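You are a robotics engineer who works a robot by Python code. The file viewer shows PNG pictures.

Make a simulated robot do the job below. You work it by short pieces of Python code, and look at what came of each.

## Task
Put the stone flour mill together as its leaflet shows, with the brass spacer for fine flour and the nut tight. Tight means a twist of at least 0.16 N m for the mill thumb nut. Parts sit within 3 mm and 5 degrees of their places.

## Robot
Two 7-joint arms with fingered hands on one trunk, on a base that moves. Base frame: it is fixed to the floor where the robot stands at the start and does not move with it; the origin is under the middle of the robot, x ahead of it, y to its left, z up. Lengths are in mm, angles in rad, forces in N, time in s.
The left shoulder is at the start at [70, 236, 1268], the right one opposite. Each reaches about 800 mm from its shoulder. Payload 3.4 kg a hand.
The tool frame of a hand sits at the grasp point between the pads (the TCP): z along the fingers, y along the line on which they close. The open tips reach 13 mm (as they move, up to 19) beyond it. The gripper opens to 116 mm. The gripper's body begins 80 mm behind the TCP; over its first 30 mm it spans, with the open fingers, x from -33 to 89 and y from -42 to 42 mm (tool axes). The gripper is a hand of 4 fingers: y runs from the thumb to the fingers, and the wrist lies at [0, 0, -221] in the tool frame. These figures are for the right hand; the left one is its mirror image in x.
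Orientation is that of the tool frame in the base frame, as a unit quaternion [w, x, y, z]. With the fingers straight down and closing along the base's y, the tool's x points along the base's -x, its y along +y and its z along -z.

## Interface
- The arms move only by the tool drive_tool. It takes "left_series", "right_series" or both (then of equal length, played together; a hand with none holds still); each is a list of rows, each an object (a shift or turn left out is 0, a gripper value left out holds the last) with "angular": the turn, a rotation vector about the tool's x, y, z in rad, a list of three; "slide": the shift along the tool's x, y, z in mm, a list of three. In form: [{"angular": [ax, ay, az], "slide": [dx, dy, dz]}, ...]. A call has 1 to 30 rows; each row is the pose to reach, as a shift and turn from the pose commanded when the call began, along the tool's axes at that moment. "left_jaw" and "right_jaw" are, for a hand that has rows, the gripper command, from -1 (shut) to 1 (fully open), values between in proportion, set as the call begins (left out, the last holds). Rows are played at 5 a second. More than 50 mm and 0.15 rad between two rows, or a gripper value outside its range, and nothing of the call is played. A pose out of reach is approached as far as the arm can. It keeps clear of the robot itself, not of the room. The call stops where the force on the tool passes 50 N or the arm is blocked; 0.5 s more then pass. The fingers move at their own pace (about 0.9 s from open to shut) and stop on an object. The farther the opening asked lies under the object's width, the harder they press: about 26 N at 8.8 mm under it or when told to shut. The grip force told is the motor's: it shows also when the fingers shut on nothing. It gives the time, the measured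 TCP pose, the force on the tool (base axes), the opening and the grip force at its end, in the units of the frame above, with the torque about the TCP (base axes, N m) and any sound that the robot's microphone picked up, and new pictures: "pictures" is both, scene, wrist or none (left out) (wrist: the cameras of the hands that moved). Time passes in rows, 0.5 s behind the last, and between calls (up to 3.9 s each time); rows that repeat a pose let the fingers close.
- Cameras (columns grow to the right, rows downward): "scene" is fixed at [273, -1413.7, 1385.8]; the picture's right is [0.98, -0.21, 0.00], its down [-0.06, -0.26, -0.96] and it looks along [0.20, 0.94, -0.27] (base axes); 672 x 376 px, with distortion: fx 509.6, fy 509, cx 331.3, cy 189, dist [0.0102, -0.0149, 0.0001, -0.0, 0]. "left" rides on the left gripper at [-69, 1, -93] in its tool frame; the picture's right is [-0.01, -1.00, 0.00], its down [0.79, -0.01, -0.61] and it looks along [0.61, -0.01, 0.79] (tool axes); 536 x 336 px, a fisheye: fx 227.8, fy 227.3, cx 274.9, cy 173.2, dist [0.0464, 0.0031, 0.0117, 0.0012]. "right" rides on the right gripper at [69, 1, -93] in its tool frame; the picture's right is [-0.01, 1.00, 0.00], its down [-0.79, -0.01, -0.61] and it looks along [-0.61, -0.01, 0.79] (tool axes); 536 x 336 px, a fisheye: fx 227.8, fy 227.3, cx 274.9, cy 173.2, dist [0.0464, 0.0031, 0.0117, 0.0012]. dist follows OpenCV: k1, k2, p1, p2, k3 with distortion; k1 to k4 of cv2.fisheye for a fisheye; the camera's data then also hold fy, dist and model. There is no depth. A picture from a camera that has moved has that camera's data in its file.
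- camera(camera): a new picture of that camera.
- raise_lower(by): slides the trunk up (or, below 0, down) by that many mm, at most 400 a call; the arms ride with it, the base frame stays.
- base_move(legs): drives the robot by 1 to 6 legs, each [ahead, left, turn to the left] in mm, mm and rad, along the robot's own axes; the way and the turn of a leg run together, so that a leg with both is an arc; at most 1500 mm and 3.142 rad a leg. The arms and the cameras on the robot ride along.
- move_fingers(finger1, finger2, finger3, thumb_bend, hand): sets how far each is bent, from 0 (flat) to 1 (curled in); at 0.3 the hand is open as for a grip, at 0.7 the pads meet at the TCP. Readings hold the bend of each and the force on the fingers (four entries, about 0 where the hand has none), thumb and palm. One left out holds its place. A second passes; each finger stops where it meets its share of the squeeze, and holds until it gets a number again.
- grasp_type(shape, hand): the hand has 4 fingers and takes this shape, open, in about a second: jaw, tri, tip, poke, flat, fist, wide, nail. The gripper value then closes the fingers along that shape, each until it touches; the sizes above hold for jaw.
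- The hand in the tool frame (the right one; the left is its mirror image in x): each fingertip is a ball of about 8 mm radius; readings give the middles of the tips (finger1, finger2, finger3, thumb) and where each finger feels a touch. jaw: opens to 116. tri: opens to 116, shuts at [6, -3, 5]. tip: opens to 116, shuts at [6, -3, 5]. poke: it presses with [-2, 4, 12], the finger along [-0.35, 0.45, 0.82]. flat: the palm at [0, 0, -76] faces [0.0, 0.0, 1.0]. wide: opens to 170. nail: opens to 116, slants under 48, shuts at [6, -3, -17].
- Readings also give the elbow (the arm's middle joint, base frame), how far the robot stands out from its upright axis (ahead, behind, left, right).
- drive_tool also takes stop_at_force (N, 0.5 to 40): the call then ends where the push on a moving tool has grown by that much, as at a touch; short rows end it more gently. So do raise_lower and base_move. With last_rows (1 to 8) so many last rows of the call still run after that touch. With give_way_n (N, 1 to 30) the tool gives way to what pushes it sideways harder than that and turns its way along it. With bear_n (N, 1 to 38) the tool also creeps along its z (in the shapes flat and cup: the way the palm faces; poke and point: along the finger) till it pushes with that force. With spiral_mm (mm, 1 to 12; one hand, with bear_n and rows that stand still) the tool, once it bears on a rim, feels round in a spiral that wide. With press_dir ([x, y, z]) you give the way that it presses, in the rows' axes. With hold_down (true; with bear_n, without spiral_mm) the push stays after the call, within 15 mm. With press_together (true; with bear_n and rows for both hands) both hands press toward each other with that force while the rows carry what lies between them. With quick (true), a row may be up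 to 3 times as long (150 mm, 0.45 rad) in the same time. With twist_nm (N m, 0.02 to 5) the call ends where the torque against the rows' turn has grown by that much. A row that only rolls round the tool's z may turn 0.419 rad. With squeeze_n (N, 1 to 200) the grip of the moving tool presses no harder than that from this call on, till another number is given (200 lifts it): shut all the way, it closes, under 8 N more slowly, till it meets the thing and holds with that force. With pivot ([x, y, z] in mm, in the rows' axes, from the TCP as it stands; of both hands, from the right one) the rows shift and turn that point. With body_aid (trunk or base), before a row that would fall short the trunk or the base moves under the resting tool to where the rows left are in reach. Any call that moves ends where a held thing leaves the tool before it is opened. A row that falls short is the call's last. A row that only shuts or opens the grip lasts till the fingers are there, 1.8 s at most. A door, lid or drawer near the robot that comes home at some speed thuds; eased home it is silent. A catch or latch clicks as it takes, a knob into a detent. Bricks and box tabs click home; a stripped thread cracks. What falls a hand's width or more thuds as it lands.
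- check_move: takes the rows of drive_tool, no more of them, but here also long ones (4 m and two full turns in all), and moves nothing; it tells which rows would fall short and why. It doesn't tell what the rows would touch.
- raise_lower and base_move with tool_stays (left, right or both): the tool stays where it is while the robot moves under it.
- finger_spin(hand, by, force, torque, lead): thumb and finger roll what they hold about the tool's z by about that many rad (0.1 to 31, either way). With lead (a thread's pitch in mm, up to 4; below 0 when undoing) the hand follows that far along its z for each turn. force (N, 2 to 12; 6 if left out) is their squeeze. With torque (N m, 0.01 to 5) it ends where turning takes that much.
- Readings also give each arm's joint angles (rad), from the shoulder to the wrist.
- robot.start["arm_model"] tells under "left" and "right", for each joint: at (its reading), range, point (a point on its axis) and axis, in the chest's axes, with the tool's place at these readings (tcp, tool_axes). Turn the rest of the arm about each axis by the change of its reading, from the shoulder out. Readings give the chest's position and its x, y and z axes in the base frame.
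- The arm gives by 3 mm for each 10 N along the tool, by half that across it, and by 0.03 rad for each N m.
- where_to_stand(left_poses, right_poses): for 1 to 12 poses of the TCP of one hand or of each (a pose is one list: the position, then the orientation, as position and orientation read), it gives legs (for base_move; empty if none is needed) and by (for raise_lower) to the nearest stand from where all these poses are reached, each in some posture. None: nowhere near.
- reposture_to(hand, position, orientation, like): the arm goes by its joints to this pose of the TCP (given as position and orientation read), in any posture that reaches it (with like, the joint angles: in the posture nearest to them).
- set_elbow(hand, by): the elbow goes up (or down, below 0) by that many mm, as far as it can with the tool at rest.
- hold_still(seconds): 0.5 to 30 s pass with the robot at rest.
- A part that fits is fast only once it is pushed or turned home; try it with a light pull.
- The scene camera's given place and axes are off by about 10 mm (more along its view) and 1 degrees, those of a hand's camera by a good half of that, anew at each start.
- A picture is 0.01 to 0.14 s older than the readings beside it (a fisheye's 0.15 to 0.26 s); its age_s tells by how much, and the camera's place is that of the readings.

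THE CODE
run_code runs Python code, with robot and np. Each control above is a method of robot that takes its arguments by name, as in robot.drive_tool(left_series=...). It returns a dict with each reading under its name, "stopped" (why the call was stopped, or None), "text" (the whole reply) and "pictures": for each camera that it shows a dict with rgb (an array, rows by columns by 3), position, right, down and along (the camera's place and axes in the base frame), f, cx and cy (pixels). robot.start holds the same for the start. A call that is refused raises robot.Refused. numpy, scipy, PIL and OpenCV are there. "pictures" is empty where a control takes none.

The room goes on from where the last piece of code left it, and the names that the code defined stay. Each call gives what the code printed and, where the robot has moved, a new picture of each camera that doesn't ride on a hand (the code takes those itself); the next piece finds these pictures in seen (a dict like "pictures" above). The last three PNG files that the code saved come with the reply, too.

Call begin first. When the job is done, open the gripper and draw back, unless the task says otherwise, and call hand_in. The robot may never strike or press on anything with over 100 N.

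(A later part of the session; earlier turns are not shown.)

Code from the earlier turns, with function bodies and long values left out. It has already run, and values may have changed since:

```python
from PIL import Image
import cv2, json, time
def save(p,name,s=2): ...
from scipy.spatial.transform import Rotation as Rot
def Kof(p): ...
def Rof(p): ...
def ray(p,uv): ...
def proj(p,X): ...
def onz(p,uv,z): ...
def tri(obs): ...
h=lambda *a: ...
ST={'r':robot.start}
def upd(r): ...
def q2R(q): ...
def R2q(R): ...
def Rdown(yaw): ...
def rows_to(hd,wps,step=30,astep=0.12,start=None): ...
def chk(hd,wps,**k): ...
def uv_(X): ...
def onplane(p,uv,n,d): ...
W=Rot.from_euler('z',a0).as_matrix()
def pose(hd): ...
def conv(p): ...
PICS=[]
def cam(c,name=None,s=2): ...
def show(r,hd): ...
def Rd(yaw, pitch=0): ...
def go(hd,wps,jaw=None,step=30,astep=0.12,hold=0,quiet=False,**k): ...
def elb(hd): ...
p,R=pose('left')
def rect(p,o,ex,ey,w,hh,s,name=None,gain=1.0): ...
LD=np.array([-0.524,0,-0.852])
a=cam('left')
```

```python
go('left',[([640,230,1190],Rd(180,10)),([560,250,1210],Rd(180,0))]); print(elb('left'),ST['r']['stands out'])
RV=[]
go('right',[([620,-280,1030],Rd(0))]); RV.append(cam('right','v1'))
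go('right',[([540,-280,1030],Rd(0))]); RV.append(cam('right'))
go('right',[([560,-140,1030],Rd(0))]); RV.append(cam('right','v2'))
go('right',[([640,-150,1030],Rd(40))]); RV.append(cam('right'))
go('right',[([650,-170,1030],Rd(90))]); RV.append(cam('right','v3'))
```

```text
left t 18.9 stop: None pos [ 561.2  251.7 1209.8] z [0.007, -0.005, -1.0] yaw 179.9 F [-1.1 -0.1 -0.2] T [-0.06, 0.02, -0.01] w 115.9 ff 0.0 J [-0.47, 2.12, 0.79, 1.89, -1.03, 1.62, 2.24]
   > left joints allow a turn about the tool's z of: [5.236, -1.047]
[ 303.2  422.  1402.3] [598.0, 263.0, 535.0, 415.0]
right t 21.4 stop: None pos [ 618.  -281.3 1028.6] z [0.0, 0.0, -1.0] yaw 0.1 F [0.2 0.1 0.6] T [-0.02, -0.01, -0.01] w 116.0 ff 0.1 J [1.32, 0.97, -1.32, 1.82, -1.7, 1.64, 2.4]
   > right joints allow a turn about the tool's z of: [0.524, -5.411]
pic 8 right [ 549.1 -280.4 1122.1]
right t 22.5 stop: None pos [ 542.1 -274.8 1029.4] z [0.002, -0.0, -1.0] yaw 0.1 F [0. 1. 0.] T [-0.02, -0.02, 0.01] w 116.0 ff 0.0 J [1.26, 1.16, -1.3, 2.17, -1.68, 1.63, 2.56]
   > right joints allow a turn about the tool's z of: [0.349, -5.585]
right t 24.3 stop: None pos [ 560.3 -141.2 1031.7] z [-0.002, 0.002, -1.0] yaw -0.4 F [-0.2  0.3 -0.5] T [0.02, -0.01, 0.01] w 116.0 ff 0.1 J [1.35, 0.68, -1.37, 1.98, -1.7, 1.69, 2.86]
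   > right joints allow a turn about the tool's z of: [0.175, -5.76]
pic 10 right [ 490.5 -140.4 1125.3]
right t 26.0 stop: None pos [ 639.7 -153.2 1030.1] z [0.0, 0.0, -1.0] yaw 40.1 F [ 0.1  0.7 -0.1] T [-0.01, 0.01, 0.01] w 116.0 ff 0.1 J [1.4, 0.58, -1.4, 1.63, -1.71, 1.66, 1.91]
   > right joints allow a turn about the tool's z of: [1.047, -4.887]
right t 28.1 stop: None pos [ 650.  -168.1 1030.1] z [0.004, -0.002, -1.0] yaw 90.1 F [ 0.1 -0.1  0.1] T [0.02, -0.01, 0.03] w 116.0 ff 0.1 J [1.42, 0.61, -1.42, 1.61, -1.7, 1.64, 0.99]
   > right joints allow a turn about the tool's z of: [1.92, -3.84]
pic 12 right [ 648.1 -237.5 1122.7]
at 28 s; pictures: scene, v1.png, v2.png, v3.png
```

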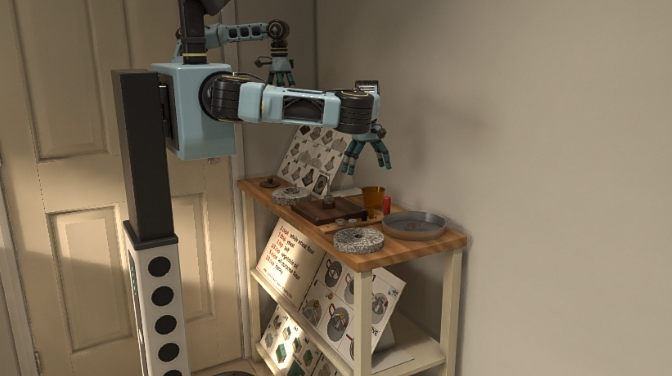

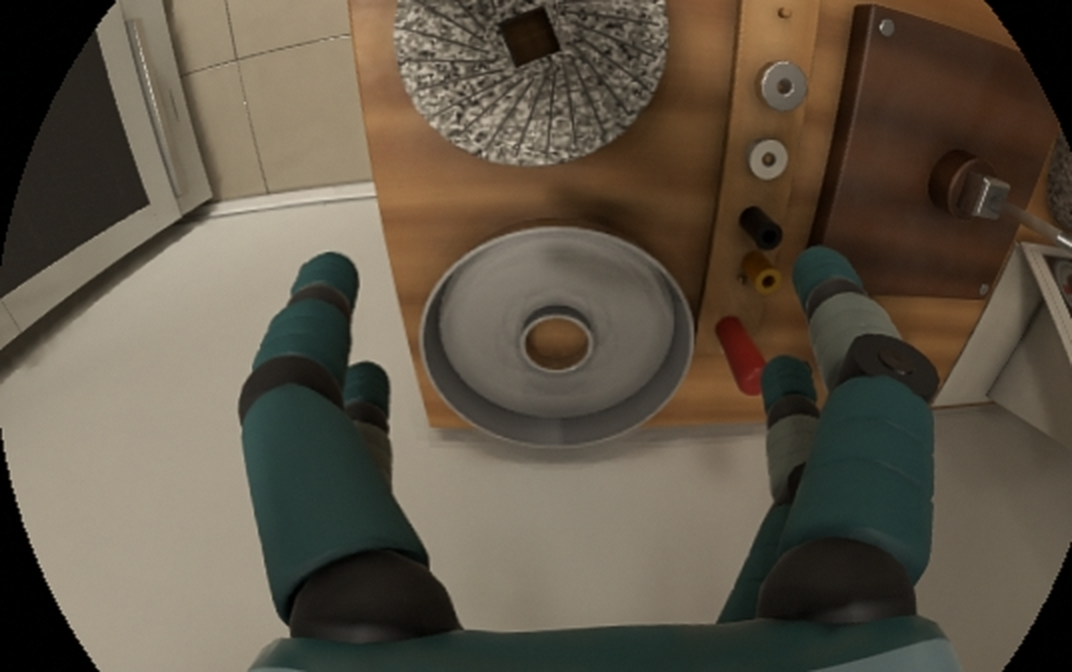

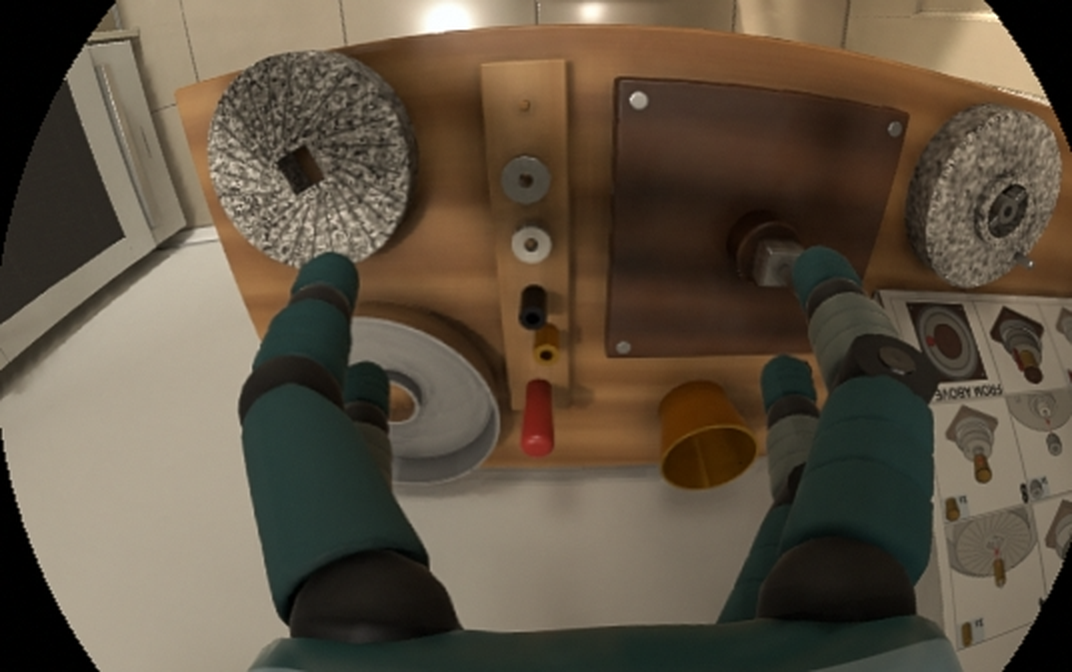

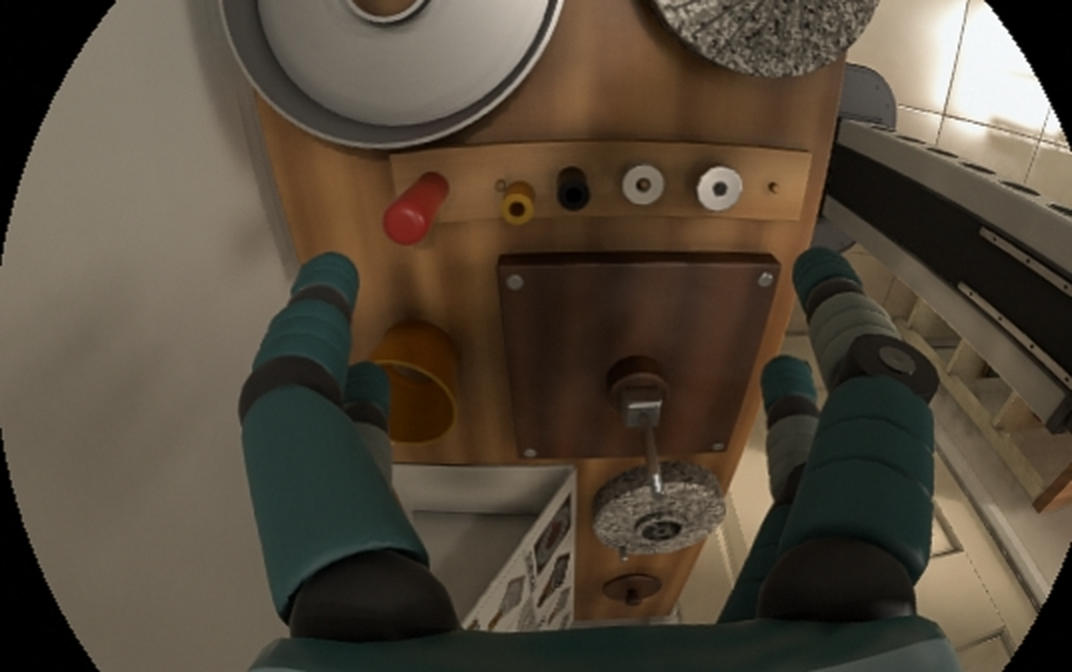

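```python
go('right',[([640,-100,1030],Rd(135))]); RV.append(cam('right'))
go('right',[([660,-150,1030],Rd(180))]); RV.append(cam('right','v1'))
go('right',[([660,-280,1000],Rd(180))]); RV.append(cam('right','v2'))
go('right',[([640,-200,1010],Rd(225))]); RV.append(cam('right'))
go('right',[([640,-110,1020],Rd(260))]); RV.append(cam('right'))
go('right',[([640,-110,1020],Rd(200)),([640,-20,1030],Rd(180))]); RV.append(cam('right','v3'))
```

```text
right t 30.2 stop: None pos [ 640.7 -102.7 1029.8] z [-0.007, -0.003, -1.0] yaw 135.0 F [ 0.6 -0.4  0.3] T [-0.01, 0.01, -0.01] w 116.0 ff 0.1 J [1.46, 0.42, -1.48, 1.53, -1.67, 1.62, 0.32]
   > right joints allow a turn about the tool's z of: [2.618, -3.316]
right t 32.1 stop: None pos [ 660.  -148.2 1031.1] z [0.005, 0.003, -1.0] yaw -180.0 F [-0.1 -0.5 -0.3] T [0.02, -0.04, 0.01] w 116.0 ff 0.0 J [1.48, 0.53, -1.49, 1.53, -1.66, 1.6, -0.58]
   > right joints allow a turn about the tool's z of: [3.491, -2.269]
pic 14 right [ 727.8 -147.4 1124.7]
right t 33.8 stop: None pos [ 657.7 -282.5  999.5] z [-0.003, 0.005, -1.0] yaw -180.0 F [0.9 0.8 0.1] T [0.0, 0.0, 0.0] w 116.0 ff 0.1 J [1.4, 0.87, -1.49, 1.61, -1.68, 1.53, -0.84]
   > right joints allow a turn about the tool's z of: [3.84, -2.094]
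pic 15 right [ 726.3 -283.1 1094.8]
right t 35.7 stop: None pos [ 642.4 -196.7 1010.1] z [0.004, -0.001, -1.0] yaw -135.2 F [-0.1 -0.4 -0.2] T [-0.01, 0.0, -0.02] w 116.0 ff 0.0 J [1.43, 0.71, -1.5, 1.67, -1.68, 1.56, -1.39]
   > right joints allow a turn about the tool's z of: [4.363, -1.571]
right t 37.6 stop: None pos [ 639.5 -110.6 1020.1] z [-0.001, -0.005, -1.0] yaw -100.0 F [-0.2 -0.1  0.1] T [-0.02, -0.01, 0.02] w 116.0 ff 0.1 J [1.46, 0.45, -1.51, 1.55, -1.67, 1.58, -1.87]
   > right joints allow a turn about the tool's z of: [4.887, -1.047]
right t 40.8 stop: None pos [ 640.4  -21.6 1028.6] z [-0.003, -0.004, -1.0] yaw -179.8 F [0.4 0.5 0.4] T [0.01, -0.0, 0.04] w 116.0 ff 0.0 J [1.46, 0.15, -1.47, 1.32, -1.7, 1.62, -0.42]
   > right joints allow a turn about the tool's z of: [3.491, -2.443]
pic 18 right [ 709.   -20.3 1121.5]
at 41 s; pictures: scene, v1.png, v2.png, v3.png
```

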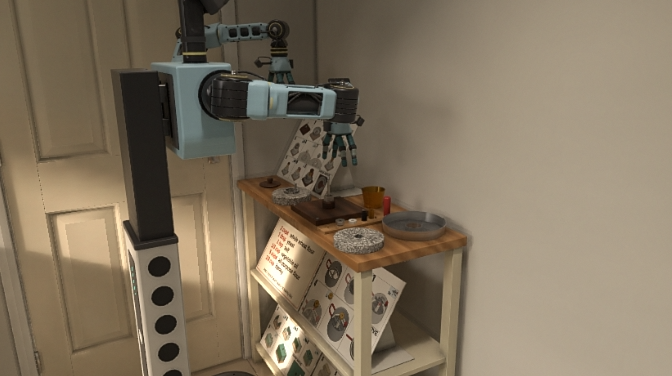

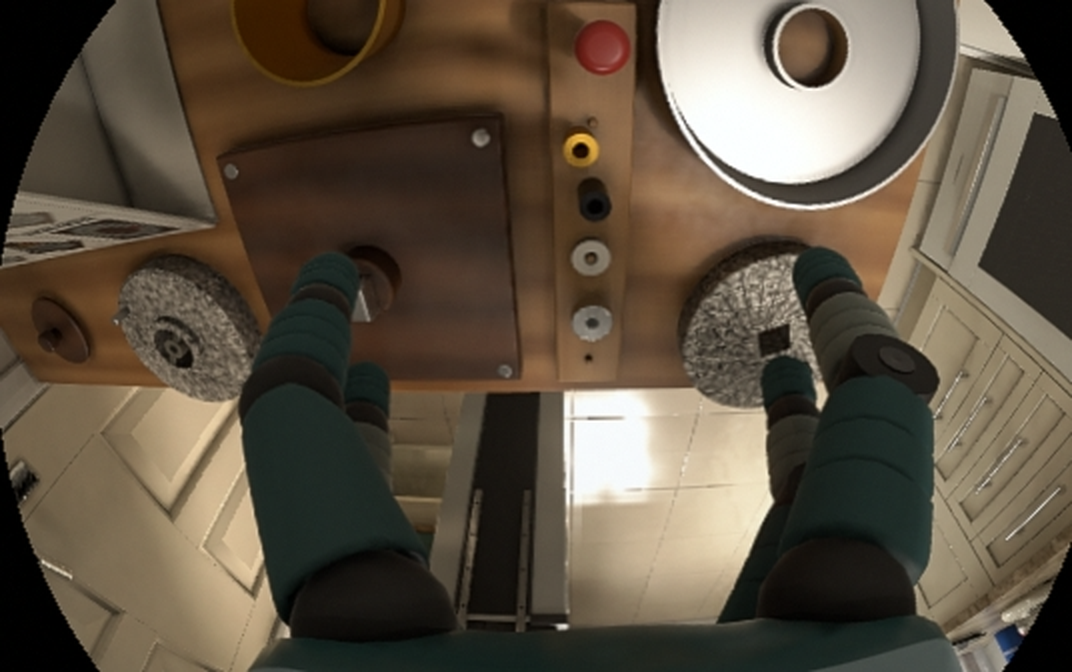

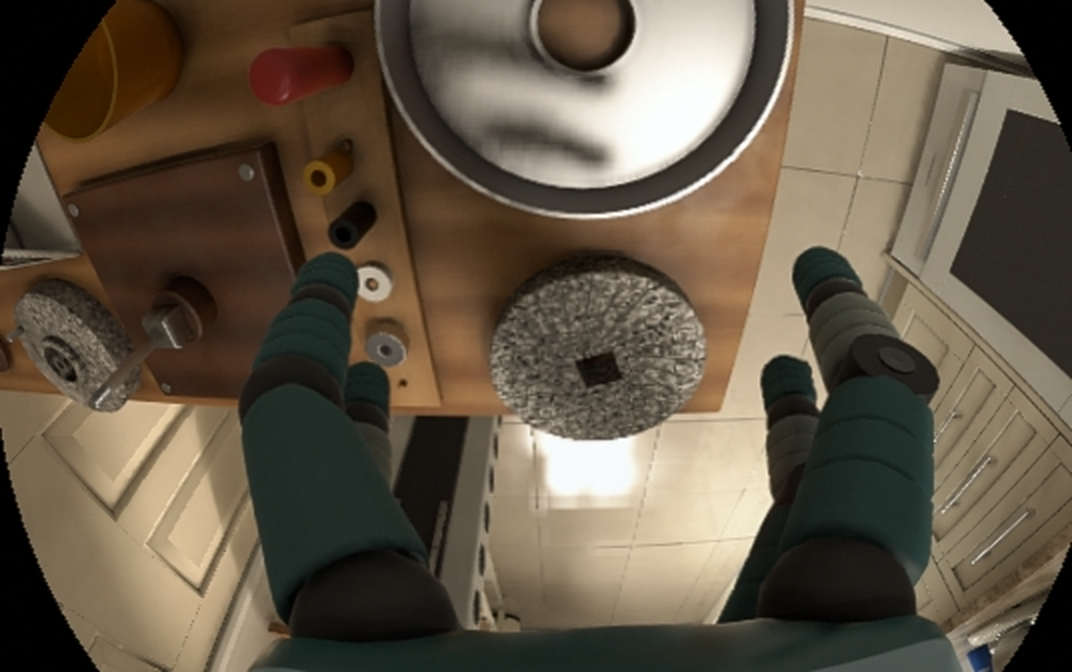

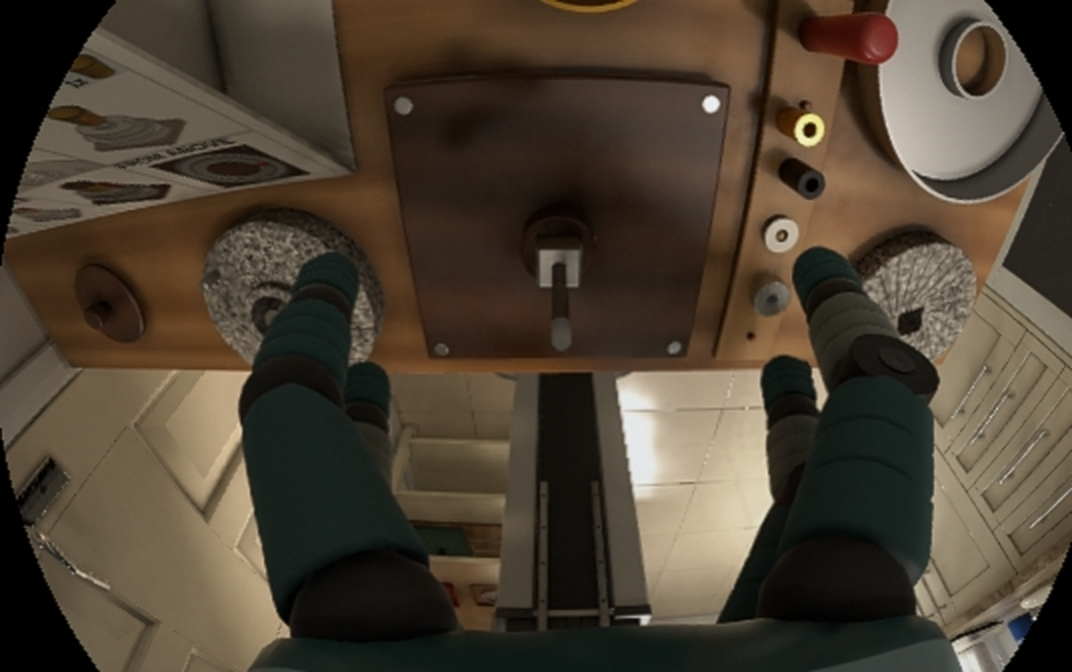

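```python
from scipy.optimize import least_squares
OBS={'A':{8:(886,27),10:(638,100),12:(766,279),14:(505,371),18:(674,348)},
'B':{10:(623,347),12:(515,282),14:(481,137),15:(246,172),18:(711,104)},
'C':{8:(984,289),12:(530,453),14:(231,171),15:(73,210),18:(403,105)},
'D':{10:(895,129),12:(718,446),15:(166,387),18:(442,349)},
'wash':{8:(768,159),10:(531,244),12:(643,184),14:(590,257),15:(373,283),18:(781,235)},
'nut':{8:(785,86),10:(526,180),12:(720,189),14:(592,323),15:(386,350),18:(771,299)},
'brass':{8:(768,280),10:(546,354),12:(517,208),14:(581,150),15:(318,178),18:(809,130)}}
OBS={k:{i:np.array(x)/2-0.5 for i,x in v.items()} for k,v in OBS.items()}
CAL={'right':np.zeros(6),'left':np.zeros(6),'scene':np.zeros(6)}
def cor(p,c=None):
    c=CAL[p['cam']] if c is None else c
    q=dict(p); R=Rof(p); q['position']=p['position']+R@c[:3]; R2=R@Rot.from_rotvec(c[3:6]).as_matrix()
    q['right'],q['down'],q['along']=R2[:,0],R2[:,1],R2[:,2]; return q
def C(i): return cor(PICS[i])
def ba(OBS,camn='right'):
    ks=list(OBS); X0=[tri([(C(i),x) for i,x in OBS[k].items()])[0] for k in ks]
    def f(x):
        out=[]; cs={}
        for j,k in enumerate(ks):
            for i,u in OBS[k].items():
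                if i not in cs: cs[i]=cor(PICS[i],x[:6]) if PICS[i]['cam']==camn else C(i)
                out+=list(proj(cs[i],x[6+3*j:9+3*j])-u)
        return np.r_[out,x[:3]/5*0.3,x[3:6]/0.01*0.3]
    s=least_squares(f,np.r_[CAL[camn],np.ravel(X0)],loss='soft_l1',f_scale=0.5,x_scale=np.r_[1,1,1,.003,.003,.003,np.ones(3*len(ks))])
    print('cal',s.x[:3],np.round(np.degrees(s.x[3:6]),2).tolist(),'rms',np.sqrt(np.mean(s.fun[:-6]**2)))
    CAL[camn]=s.x[:6]
    X={k:s.x[6+3*j:9+3*j] for j,k in enumerate(ks)}
    for k in ks: print(k,X[k],[round(float(np.linalg.norm(proj(C(i),X[k])-u)),1) for i,u in OBS[k].items()])
    return X
X=ba(OBS)
# contact sheet of patches round predicted marks, rectified from above
def top(p,c,half,s,gain=1.0,name=None):
    return rect(p,[c[0]+half,c[1]+half,c[2]],[0,-1,0],[-1,0,0],2*half,2*half,s,name,gain)
rows=[]
for k in X:
    row=[]
    for p in RV:
        im=top(cor(p),X[k],18,3.4,1.3).copy(); n=im.shape[0]; cv2.drawMarker(im,(61,61),(0,255,0),cv2.MARKER_CROSS,7,1); row.append(im)
    rows.append(np.hstack(row))
Image.fromarray(np.vstack(rows)).save('sheet.png')
```

```text
cal [-5.4 -1.7 -3.9] [0.05, -0.89, 0.5] rms 0.765855787323599
A [ 515.9 -100.6  869.6] [1.0, 0.4, 1.7, 0.7, 1.8]
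B [ 683.4 -100.5  868.5] [1.1, 0.5, 1.2, 0.5, 0.5]
C [684.4  67.4 869.1] [0.6, 1.2, 0.3, 0.4, 0.7]
D [517.3  67.7 869.2] [0.6, 1.8, 0.7, 0.6]
wash [ 604.2 -162.4  864.6] [1.5, 0.7, 0.7, 1.4, 1.1, 1.0]
nut [ 559.8 -163.3  873.2] [2.1, 0.7, 1.0, 0.9, 1.2, 1.5]
brass [ 677.  -155.1  883.1] [1.6, 1.1, 0.4, 1.5, 0.5, 0.7]
at 41 s; pictures: sheet.png
```

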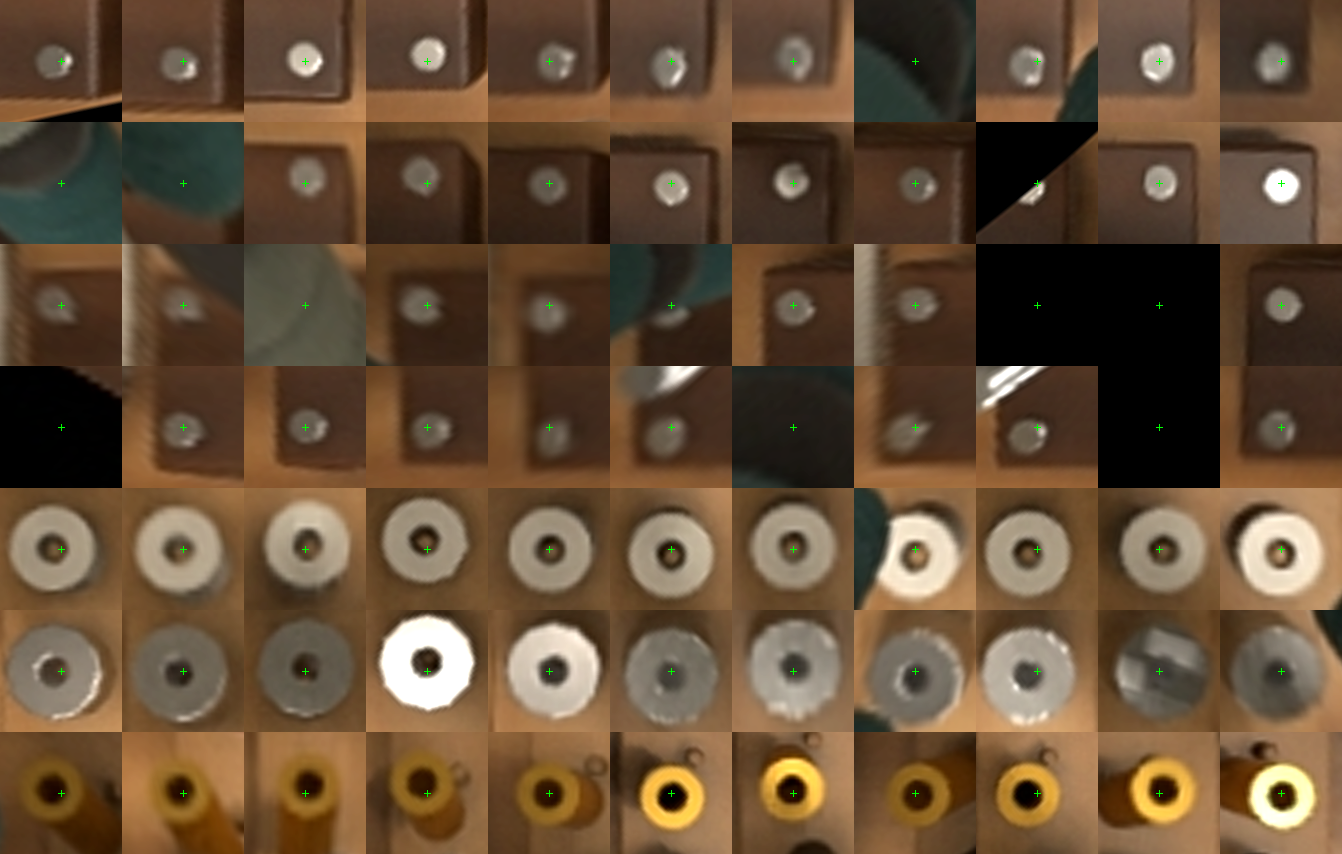

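```python
from scipy.ndimage import map_coordinates, gaussian_filter
def samp(p,X,ch=None):
    uv=proj(p,X).reshape(-1,2)
    if 'g' not in p: p['g']=gaussian_filter(p['rgb'].astype(float),(0.5,0.5,0))
    return np.stack([map_coordinates(p['g'][...,k],[uv[:,1],uv[:,0]],order=1,mode='nearest') for k in range(3)],1)
def circ_score(p,c,r,d=0.8,n=48):
    th=np.linspace(0,2*np.pi,n,endpoint=False); e=np.c_[np.cos(th),np.sin(th),0*th]
    v=samp(p,np.r_[c+e*(r-d),c+e*(r+d)]); g=np.log(v[:n].sum(1)+20)-np.log(v[n:].sum(1)+20)
    return g
def fitcirc(p,c,r,rng=4,sign=1,d=0.8):
    best=None;c=np.array(c,float)
    for st,rg in((1.0,rng),(0.25,1.0)):
        best=None
        for dx in np.arange(-rg,rg+1e-6,st):
            for dy in np.arange(-rg,rg+1e-6,st):
                cc=c+[dx,dy,0]; g=circ_score(p,cc,r,d)*sign
                s=np.mean(np.sign(g)*np.sqrt(np.abs(g)))
                if best is None or s>best[0]: best=(s,cc)
        c=best[1]
    return c,best[0]
vis={'A':[8,9,10,11,12,13,14,16,17,18],'B':[10,11,12,13,14,15,17,18],'C':[8,9,11,12,14,15,18],'D':[9,10,11,12,13,15,16,18],'wash':list(range(8,19)),'nut':[8,9,10,11,12,13,14,15,16,18],'brass':list(range(8,19))}
rad={'A':(5,1),'B':(5,1),'C':(5,1),'D':(5,1),'wash':(12.3,1),'nut':(4.4,-1),'brass':(4.4,-1)}
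OBS2={}
for k in vis:
    OBS2[k]={}
    for i in vis[k]:
        p=C(i); c,s=fitcirc(p,X[k],rad[k][0],4,rad[k][1]); OBS2[k][i]=proj(p,c)
PC={}
def cor(p,c=None,pc=None):
    c=CAL[p['cam']] if c is None else c
    pc=PC.get(p['id']) if pc is None else pc
    q=dict(p); R=Rof(p); pos=p['position']+R@c[:3]; R2=R@Rot.from_rotvec(c[3:6]).as_matrix()
    if pc is not None:
        t=p['tool'][0] if 'tool' in p else pos
        D=Rot.from_rotvec(pc[3:]).as_matrix(); pos=t+D@(pos-t)+pc[:3]; R2=D@R2
    q['position']=pos
    q['right'],q['down'],q['along']=R2[:,0],R2[:,1],R2[:,2]; return q
def ba2(OBS,sp=0.7,sr=0.003,spx=0.25,cams=('right','left')):
    ks=list(OBS); X0=[tri([(C(i),x) for i,x in OBS[k].items()])[0] for k in ks]
    ids=sorted({i for k in ks for i in OBS[k]}); nk=len(ks)
    def un(x): return {'right':x[:6],'left':x[6:12]},x[12:12+3*nk].reshape(-1,3),x[12+3*nk:].reshape(-1,6)
    idx={i:[j for j,k in enumerate(ks) if i in OBS[k]] for i in ids}
    UV={i:np.array([OBS[ks[j]][i] for j in idx[i]]) for i in ids}
    def f(x):
        c,XX,pc=un(x); out=[]
        for n,i in enumerate(ids):
            q=cor(PICS[i],c[PICS[i]['cam']],pc[n]); out.append((proj(q,XX[idx[i]]).reshape(-1,2)-UV[i]).ravel()/spx)
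        return np.r_[np.concatenate(out),(pc[:,:3]/sp).ravel(),(pc[:,3:]/sr).ravel(),x[:3]/4,x[3:6]/0.008,x[6:9]/4,x[9:12]/0.008]
    x0=np.r_[CAL['right'],CAL['left'],np.ravel(X0),np.zeros(6*len(ids))]
    sc=np.r_[1,1,1,.003,.003,.003]
    s=least_squares(f,x0,loss='soft_l1',f_scale=2,x_scale=np.r_[sc,sc,np.ones(3*nk),np.tile(sc,len(ids))])
    c,XX,pc=un(s.x); sd=np.sqrt(np.diag(np.linalg.inv(s.jac.T@s.jac)))
    for n,k in enumerate(c): CAL[k]=c[k].copy(); print(k,'cal',c[k][:3],np.round(np.degrees(c[k][3:6]),2).tolist(),'sd',sd[6*n:6*n+3])
    for n,i in enumerate(ids): PC[i]=pc[n].copy()
    print('pose corr rms',np.round(pc[:,:3].std(0),2).tolist(),np.round(pc[:,3:].std(0),4).tolist())
    X={k:XX[j] for j,k in enumerate(ks)}
    for j,k in enumerate(ks): print(k,X[k],'sd',sd[12+3*j:15+3*j],[round(float(np.linalg.norm(proj(C(i),X[k])-u)),1) for i,u in OBS[k].items()])
    return X
X=ba2(OBS2)
```

```text
right cal [-5.8 -2.5 -1.2] [0.3, -0.87, 0.64] sd [0.5 2.6 3.3]
left cal [ 0. -0. -0.] [0.0, 0.0, 0.0] sd [4. 4. 4.]
pose corr rms [0.64, 1.06, 0.43] [0.0012, 0.0021, 0.0053]
A [515.8 -99.6 866.4] sd [0.6 0.5 4.3] [0.1, 0.2, 0.0, 0.2, 0.3, 0.2, 0.3, 0.1, 0.1, 0.2]
B [ 683.3 -100.3  866.7] sd [0.5 0.4 4.3] [0.1, 0.1, 0.1, 0.0, 0.3, 0.1, 0.1, 0.1]
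C [684.2  66.9 866.6] sd [0.9 1.  4.3] [0.1, 0.2, 0.2, 0.0, 0.1, 0.1, 0.1]
D [516.9  67.9 866.4] sd [0.9 1.1 4.3] [0.1, 0.1, 0.2, 0.2, 0.2, 0.5, 0.1, 0.1]
wash [ 604.3 -161.8  862.9] sd [0.3 0.3 4.3] [0.1, 0.1, 0.2, 0.1, 0.1, 0.1, 0.1, 0.5, 0.2, 0.0, 0.0]
nut [ 559.9 -162.8  871.1] sd [0.4 0.4 4.3] [0.2, 0.2, 0.4, 0.1, 0.2, 0.1, 0.2, 0.4, 0.2, 0.2]
brass [ 677.1 -154.9  881.9] sd [0.4 0.4 4.3] [0.1, 0.2, 0.2, 0.1, 0.1, 0.0, 0.2, 0.2, 0.1, 0.2, 0.0]
at 41 s; pictures: none, as the robot has not moved
```

```python
def draw(p,curves,name,s=2,crop=None,gain=1.0):
    im=np.clip(cv2.resize(p['rgb'],None,fx=s,fy=s,interpolation=cv2.INTER_CUBIC).astype(float)*gain,0,255).astype(np.uint8)
    cols=[(0,255,0),(255,0,255),(0,200,255),(255,255,0),(255,80,80)]
    for n,cv in enumerate(curves):
        uv=(proj(p,cv).reshape(-1,2)+0.5)*s-0.5
        for x,y in uv:
            if 0<=x<im.shape[1]-1 and 0<=y<im.shape[0]-1: im[int(round(y)),int(round(x))]=cols[n%5]
        if len(uv)==1: cv2.drawMarker(im,(int(round(uv[0,0])),int(round(uv[0,1]))),cols[n%5],cv2.MARKER_CROSS,9,1)
    if crop: im=im[int(crop[1]*s):int(crop[3]*s),int(crop[0]*s):int(crop[2]*s)]
    if name: Image.fromarray(im).save(name+'.png')
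    return im
def circle(c,r,n=120,nrm=(0,0,1)):
    nrm=np.array(nrm,float);nrm/=np.linalg.norm(nrm); e1=np.cross(nrm,[1,0,0] if abs(nrm[0])<.9 else [0,1,0]);e1/=np.linalg.norm(e1);e2=np.cross(nrm,e1)
    th=np.linspace(0,2*np.pi,n,endpoint=False); return np.array(c,float)+r*(np.outer(np.cos(th),e1)+np.outer(np.sin(th),e2))
p=cor(PICS[12],pc=np.zeros(6)); t,R=PICS[12]['tool']
tips=[t+R@np.array(x) for x in ST['r']['right_fingertips']]
draw(p,[circle(x,8,80,x-p['position']) for x in tips],'tips',4,(120,100,450,230),1.5)
# top views
im1=top(C(8),[765,-292,880],120,4,1.2); im2=top(C(9),[560,-305,872],90,5.3334,1.2)
def grid(im,c,half,s,step=20):
    im=im.copy()
    for u in np.arange(np.ceil((c[0]-half)/step)*step,c[0]+half,step):
        y=int((c[0]+half-u)*s); cv2.line(im,(0,y),(12,y),(0,255,0),1); cv2.putText(im,'%d'%u,(14,y+4),0,0.4,(0,255,0),1)
    for v in np.arange(np.ceil((c[1]-half)/step)*step,c[1]+half,step):
        x=int((c[1]+half-v)*s); cv2.line(im,(x,0),(x,12),(0,255,0),1); cv2.putText(im,'%d'%v,(x-14,24),0,0.4,(0,255,0),1)
    return im
Image.fromarray(grid(im1,[765,-292],120,4)).save('t1.png');Image.fromarray(grid(im2,[560,-305],90,5.3334)).save('t2.png')
```

```text
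at 41 s; pictures: tips.png, t1.png, t2.png
```

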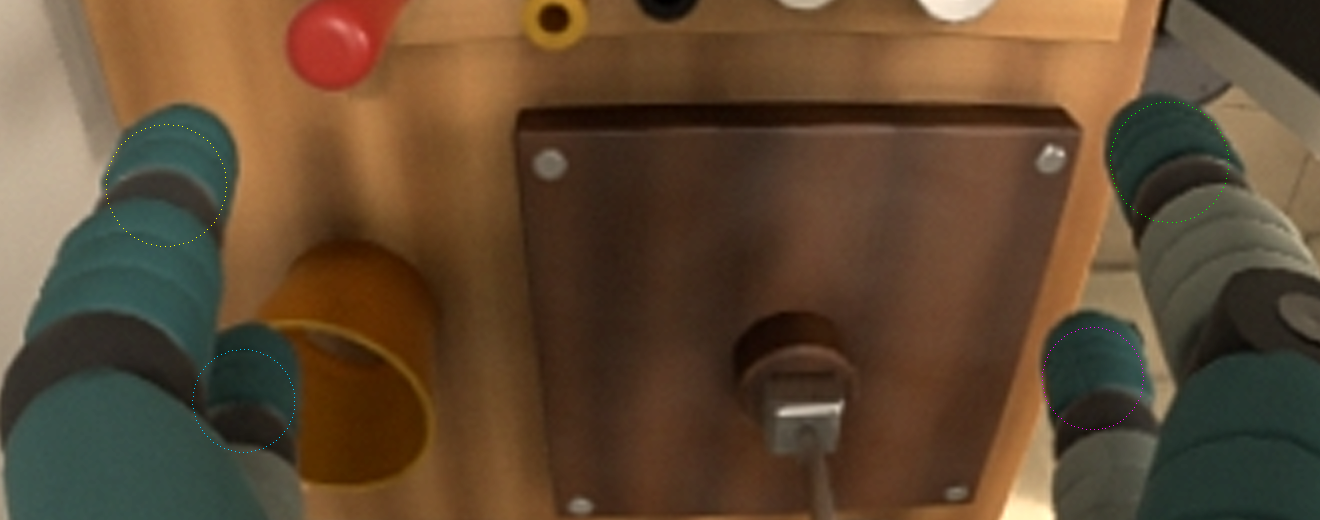

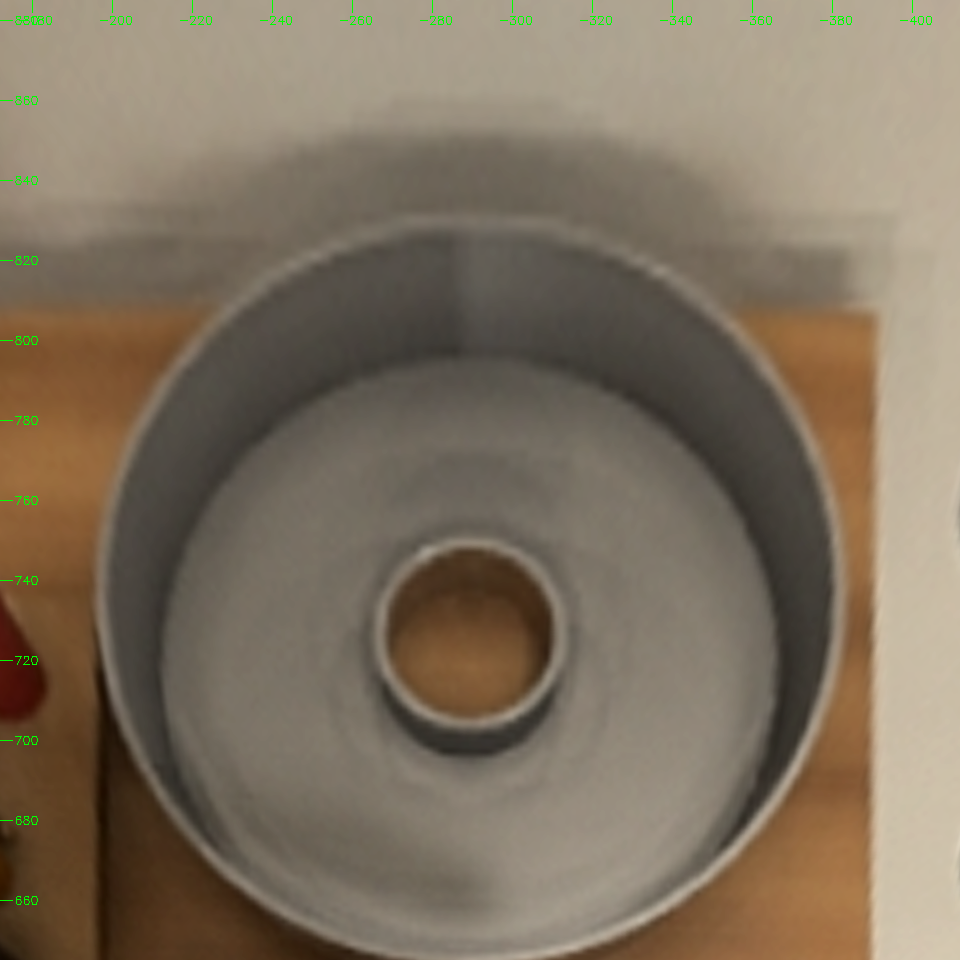

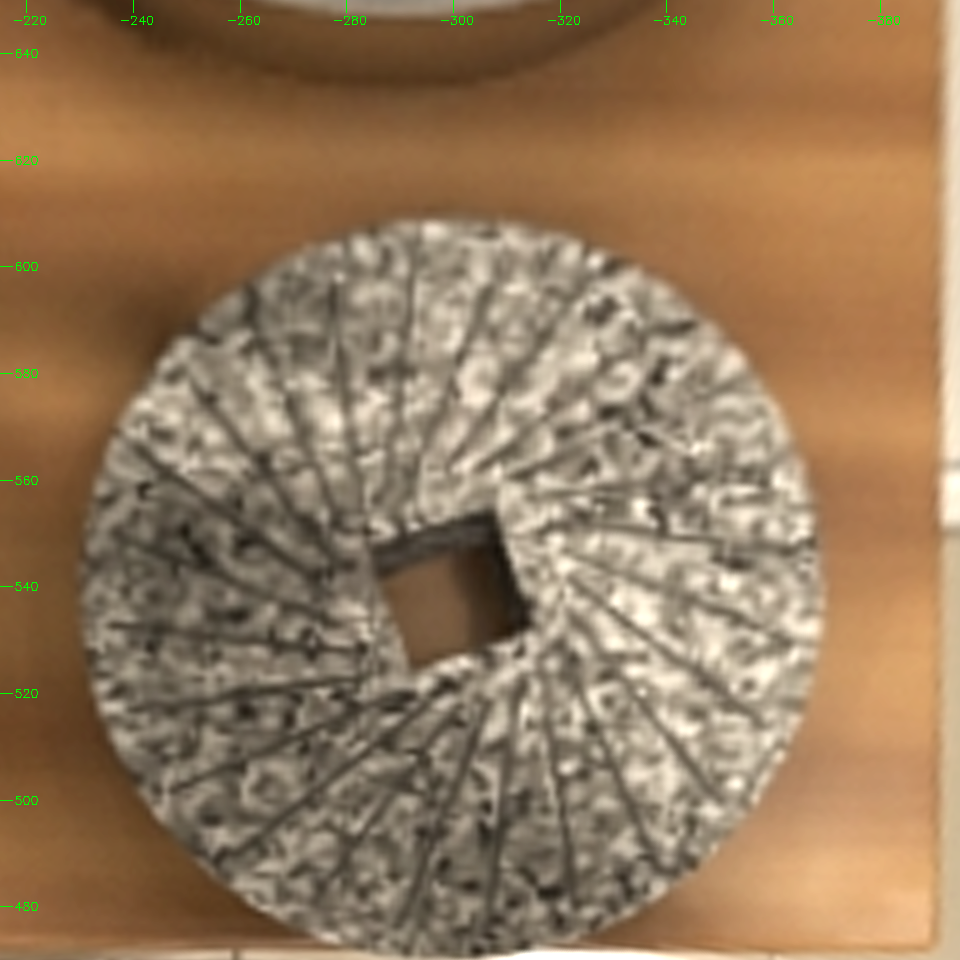

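```python
from scipy.optimize import minimize
def mvcirc(ids,c,r,mode='edge',d=0.8,zr=6,fixr=False,n=72,quiet=False):
    ps=[C(i) if np.isscalar(i) else i for i in ids]
    th=np.linspace(0,2*np.pi,n,endpoint=False); e=np.c_[np.cos(th),np.sin(th),0*th]
    def sc(x,d):
        s=0; rr=r if fixr else x[3]
        for p in ps:
            v=samp(p,np.r_[x[:3]+e*(rr-d),x[:3]+e*(rr+d),x[:3]+e*rr]); a,b,m=v[:n],v[n:2*n],v[2*n:]
            if mode=='edge': g=np.linalg.norm(np.log(a+15)-np.log(b+15),axis=1)
            elif mode=='ridge': g=np.maximum(np.log(m.sum(1)+30)-0.5*(np.log(a.sum(1)+30)+np.log(b.sum(1)+30)),0)
            elif mode=='chroma':
                ch=lambda q:(q[:,0]-q[:,2])/(q.sum(1)+30); g=np.abs(ch(a)-ch(b))
            elif mode=='dark': g=np.maximum(np.log(b.sum(1)+30)-np.log(a.sum(1)+30),0)
            elif mode=='bright': g=np.maximum(np.log(a.sum(1)+30)-np.log(b.sum(1)+30),0)
            s+=np.mean(np.sqrt(g+0.01))
        return -s
    best=None
    for dz in np.linspace(-zr,zr,3 if zr else 1):
        x=np.r_[c[0],c[1],c[2]+dz,r]
        for dd,st in((d*2.5,2.),(d,0.7)):
            f=(lambda y:sc(y,dd)) if zr else (lambda y:sc(np.r_[y[0],y[1],c[2],y[3]],dd))
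            s=minimize(f,x,method='Nelder-Mead',options=dict(initial_simplex=np.vstack([x,x+st*np.eye(4)]),xatol=.05,fatol=1e-4,maxfev=250)); x=s.x
        if not zr: x[2]=c[2]
        if best is None or s.fun<best[0]: best=(s.fun,x)
    if fixr: best[1][3]=r
    if not quiet: print('circ',best[1],round(best[0]/len(ps),3))
    return best[1]
def sheet(ids,curves,c,half,name,px=330,cols=4,gain=1.3):
    ims=[]
    for i in ids:
        p=C(i) if np.isscalar(i) else i
        c=np.array(c,float); d=c-p['position']; D=np.linalg.norm(d); d/=D
        ex=np.cross(d,[0,0,1.]) if abs(d[2])<0.9999 else np.array([0,-1.,0]); ex/=np.linalg.norm(ex); ey=np.cross(d,ex)
        s=px/(2*half); o=c-half*ex-half*ey
        im=rect(p,o,ex,ey,2*half+1e-6,2*half+1e-6,s,None,gain).copy()[:px,:px]
        im=np.ascontiguousarray(im)
        for n,cv in enumerate(curves):
            q=np.array(cv,float).reshape(-1,3)-p['position']; q=p['position']+q*(D/(q@d))[:,None]-o
            col=[(0,255,0),(255,0,255),(0,200,255),(255,255,0),(255,80,80)][n%5]
            for x,y in zip(q@ex*s,q@ey*s):
                if 0<=x<px-1 and 0<=y<px-1:
                    if len(q)==1: cv2.drawMarker(im,(int(round(x)),int(round(y))),col,cv2.MARKER_CROSS,9,1)
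                    else: im[int(round(y)),int(round(x))]=col
        cv2.putText(im,str(p['id']),(4,14),0,0.5,(255,255,255),1); ims.append(im)
    while len(ims)%cols and len(ims)>cols: ims.append(ims[0]*0)
    out=np.vstack([np.hstack(ims[k:k+cols]) for k in range(0,len(ims),cols)])
    if name: Image.fromarray(out).save(name+'.png')
    return out
rim=mvcirc([8,9,14,15,16,17],[738,-290,880],92,'ridge',1.5)
col=mvcirc([8,9,14,15,17,18],[738,-290,866],23,'ridge',1.5)
bed=mvcirc([8,9,10,15,16,17],[539,-300,872],69,'chroma',1.0)
sheet([8,9,14,15,16,17],[circle(rim[:3],rim[3]),circle(col[:3],col[3],40),circle([rim[0],rim[1],848],86)],rim[:3],110,'s1',440,3)
sheet([8,9,10,15,16,17],[circle(bed[:3],bed[3]),circle([bed[0],bed[1],846],bed[3])],bed[:3],90,'s2',440,3)
cb=(X['A']+X['B']+X['C']+X['D'])/4; print(cb)
sheet([8,9,10,11,12,15,16,18],[circle(cb,20,50),circle(cb+[0,0,25],20,50),circle(cb+[0,0,45],4,20),circle(cb+[0,0,105],4,20)],cb+[0,0,55],60,'s3',380,4,1.6);
```

```text
circ [ 740.4 -289.   875.3   93.9] -0.343
circ [ 740.3 -289.1  861.3   23.9] -0.408
circ [ 540.8 -299.8  868.    71. ] -0.229
[600.1 -16.3 866.5]
at 41 s; pictures: s1.png, s2.png, s3.png
```

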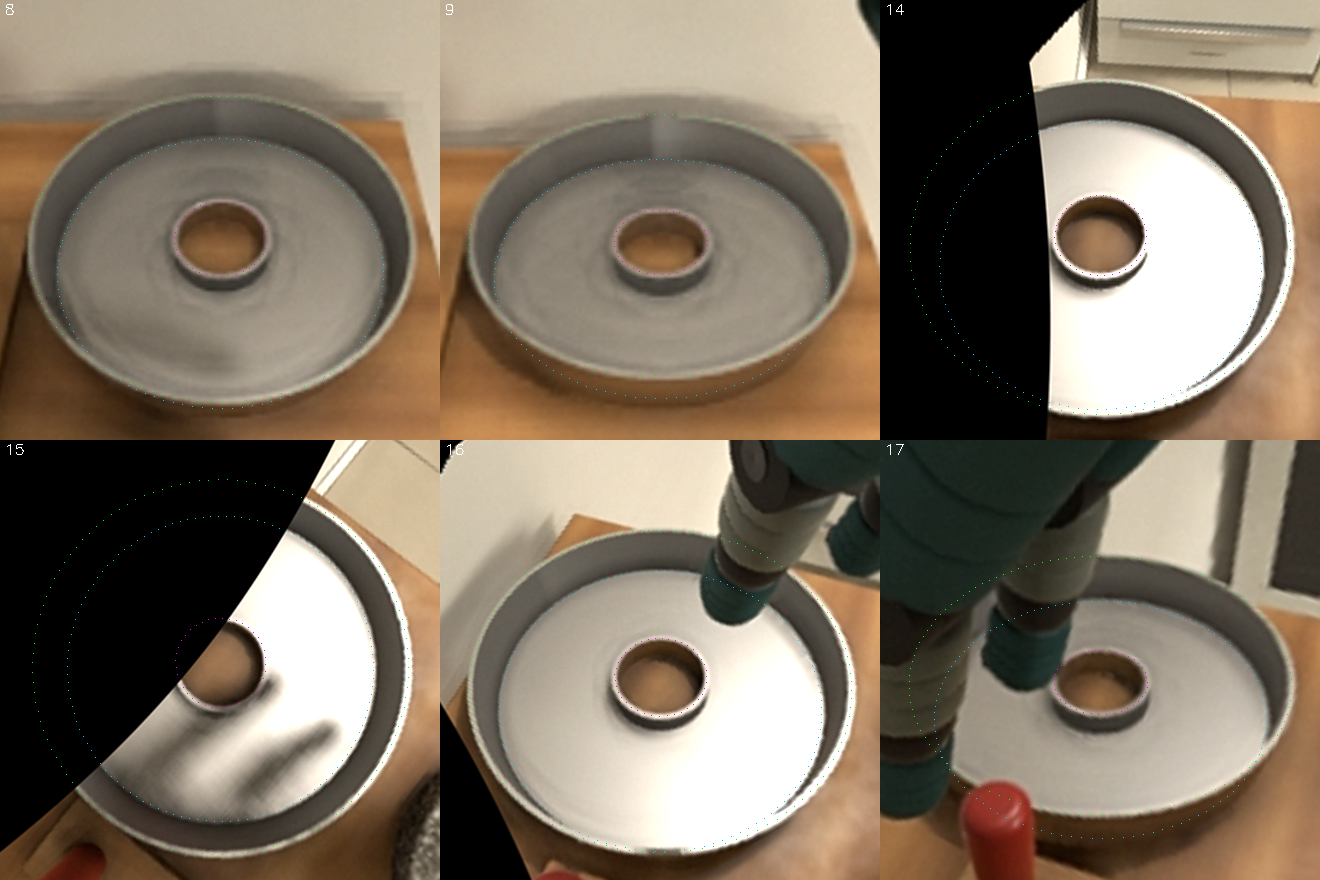

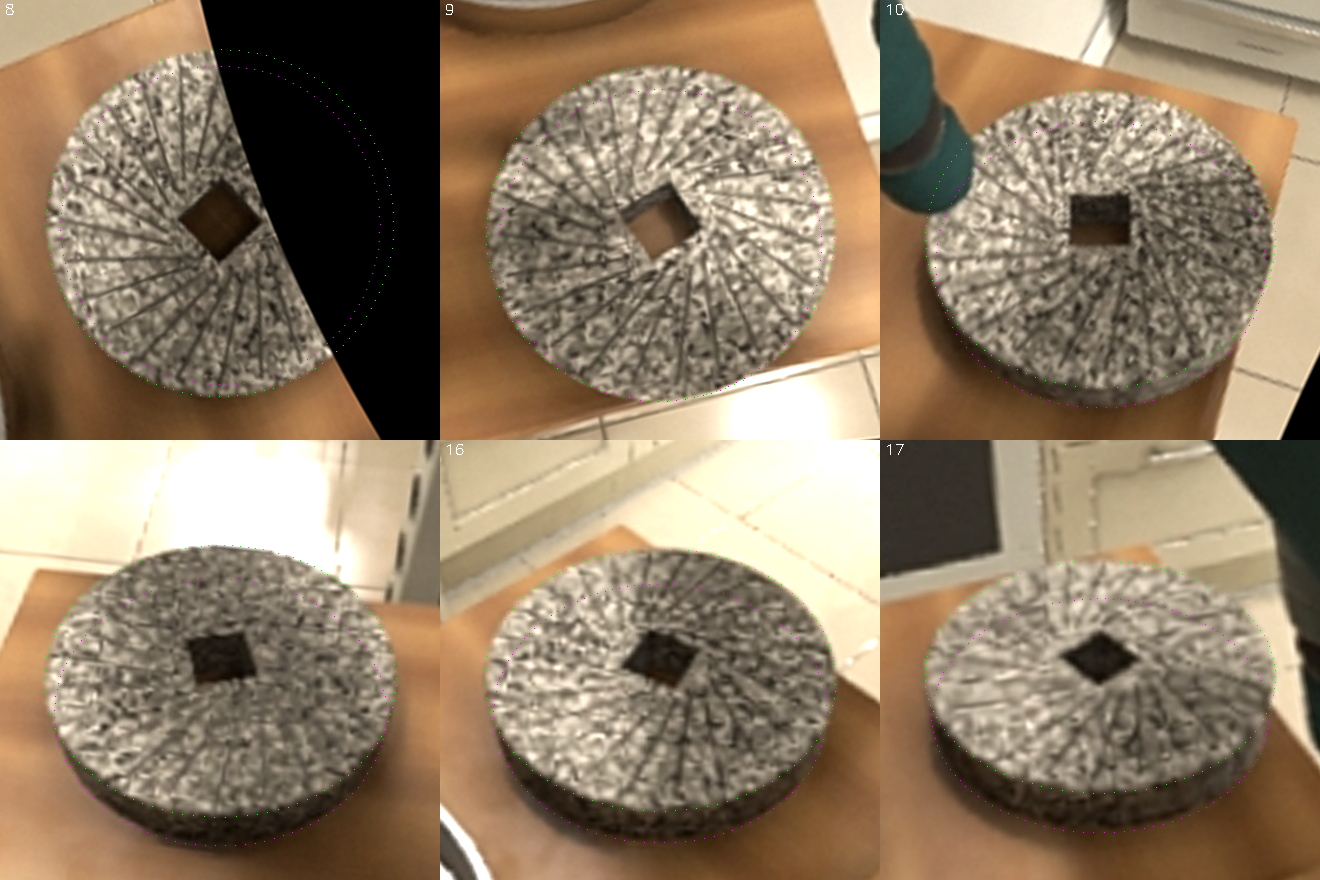

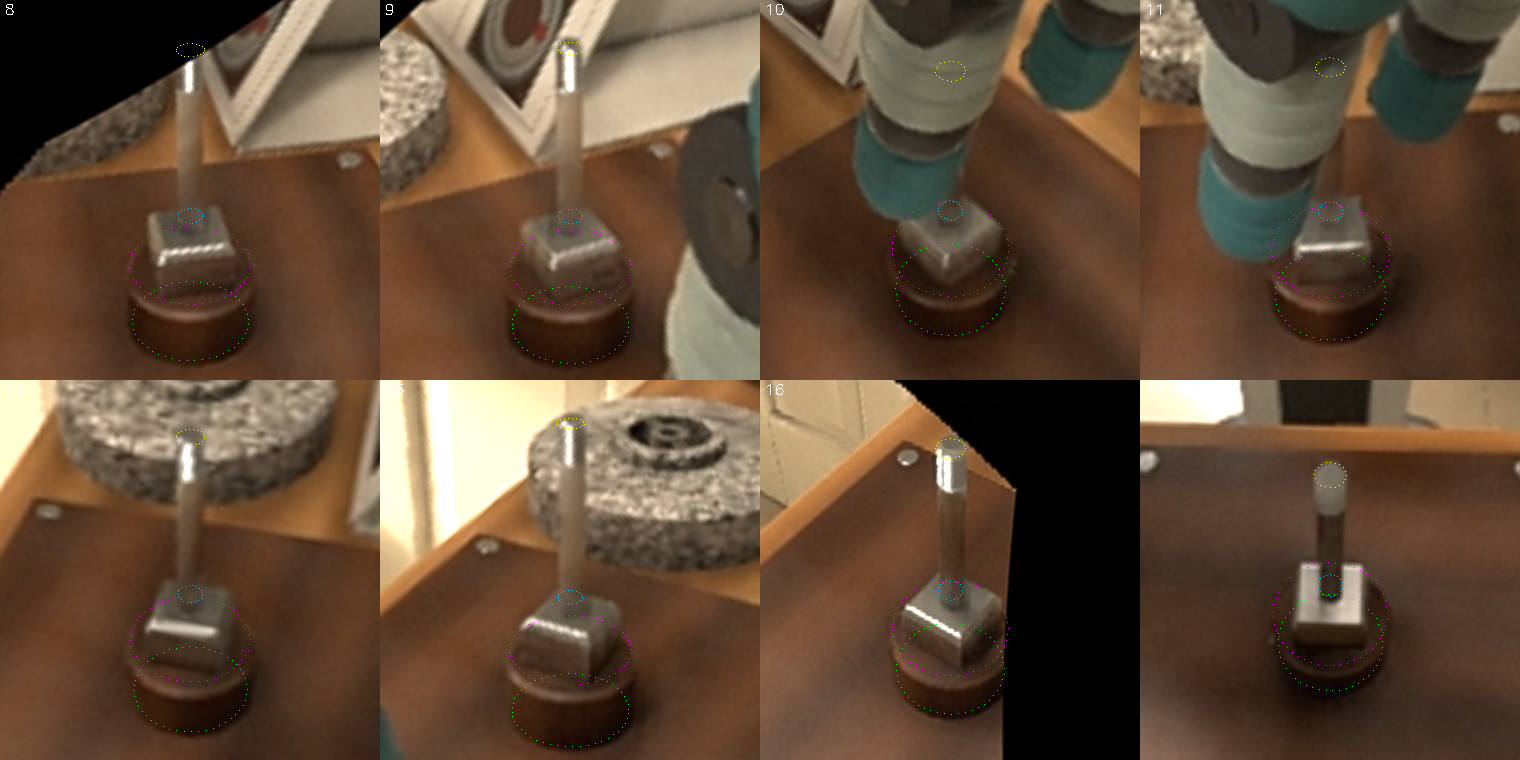

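```python
def jw(w): return float(np.clip(w/58-1,-1,1))
go('right',[([660,-200,1130],Rd(180))])
r=upd(robot.raise_lower(by=-90)); show(r,'right'); print(pose('left')[0],r['chest position'])
chk('right',[([740.3,-289,1000],Rd(180)),([740.3,-289,858],Rd(180)),([740.3,-289,1010],Rd(180)),([600,-16,1010],Rd(180)),([600,-16,890],Rd(180))])
```

```text
right t 42.8 stop: None pos [ 658.4 -200.6 1129.7] z [0.003, 0.008, -1.0] yaw 179.8 F [-0.2 -0.7  0.5] T [0.02, -0.02, 0.0] w 116.0 ff 0.1 J [1.59, 0.65, -1.34, 1.55, -1.56, 1.81, -0.66]
   > right joints allow a turn about the tool's z of: [3.665, -2.269]
right t 44.6 stop: None pos [ 657.3 -199.9 1040.3] z [0.003, 0.006, -1.0] yaw 179.8 F [1.2 0.6 0.2] T [-0.01, 0.0, 0.02] w 116.0 ff 0.2 J [1.6, 0.65, -1.36, 1.55, -1.55, 1.79, -0.66]
[ 560.7  251.4 1120.3] [152.4, 6.5, 1179.7]
every row is in reach
right fingertips at the last pose, as now bent (base frame): [[617.0, 102.0, 884.0], [580.0, 91.0, 884.0], [542.0, 217.0, 884.0], [578.0, 228.0, 884.0]]
at 45 s; pictures: scene
```

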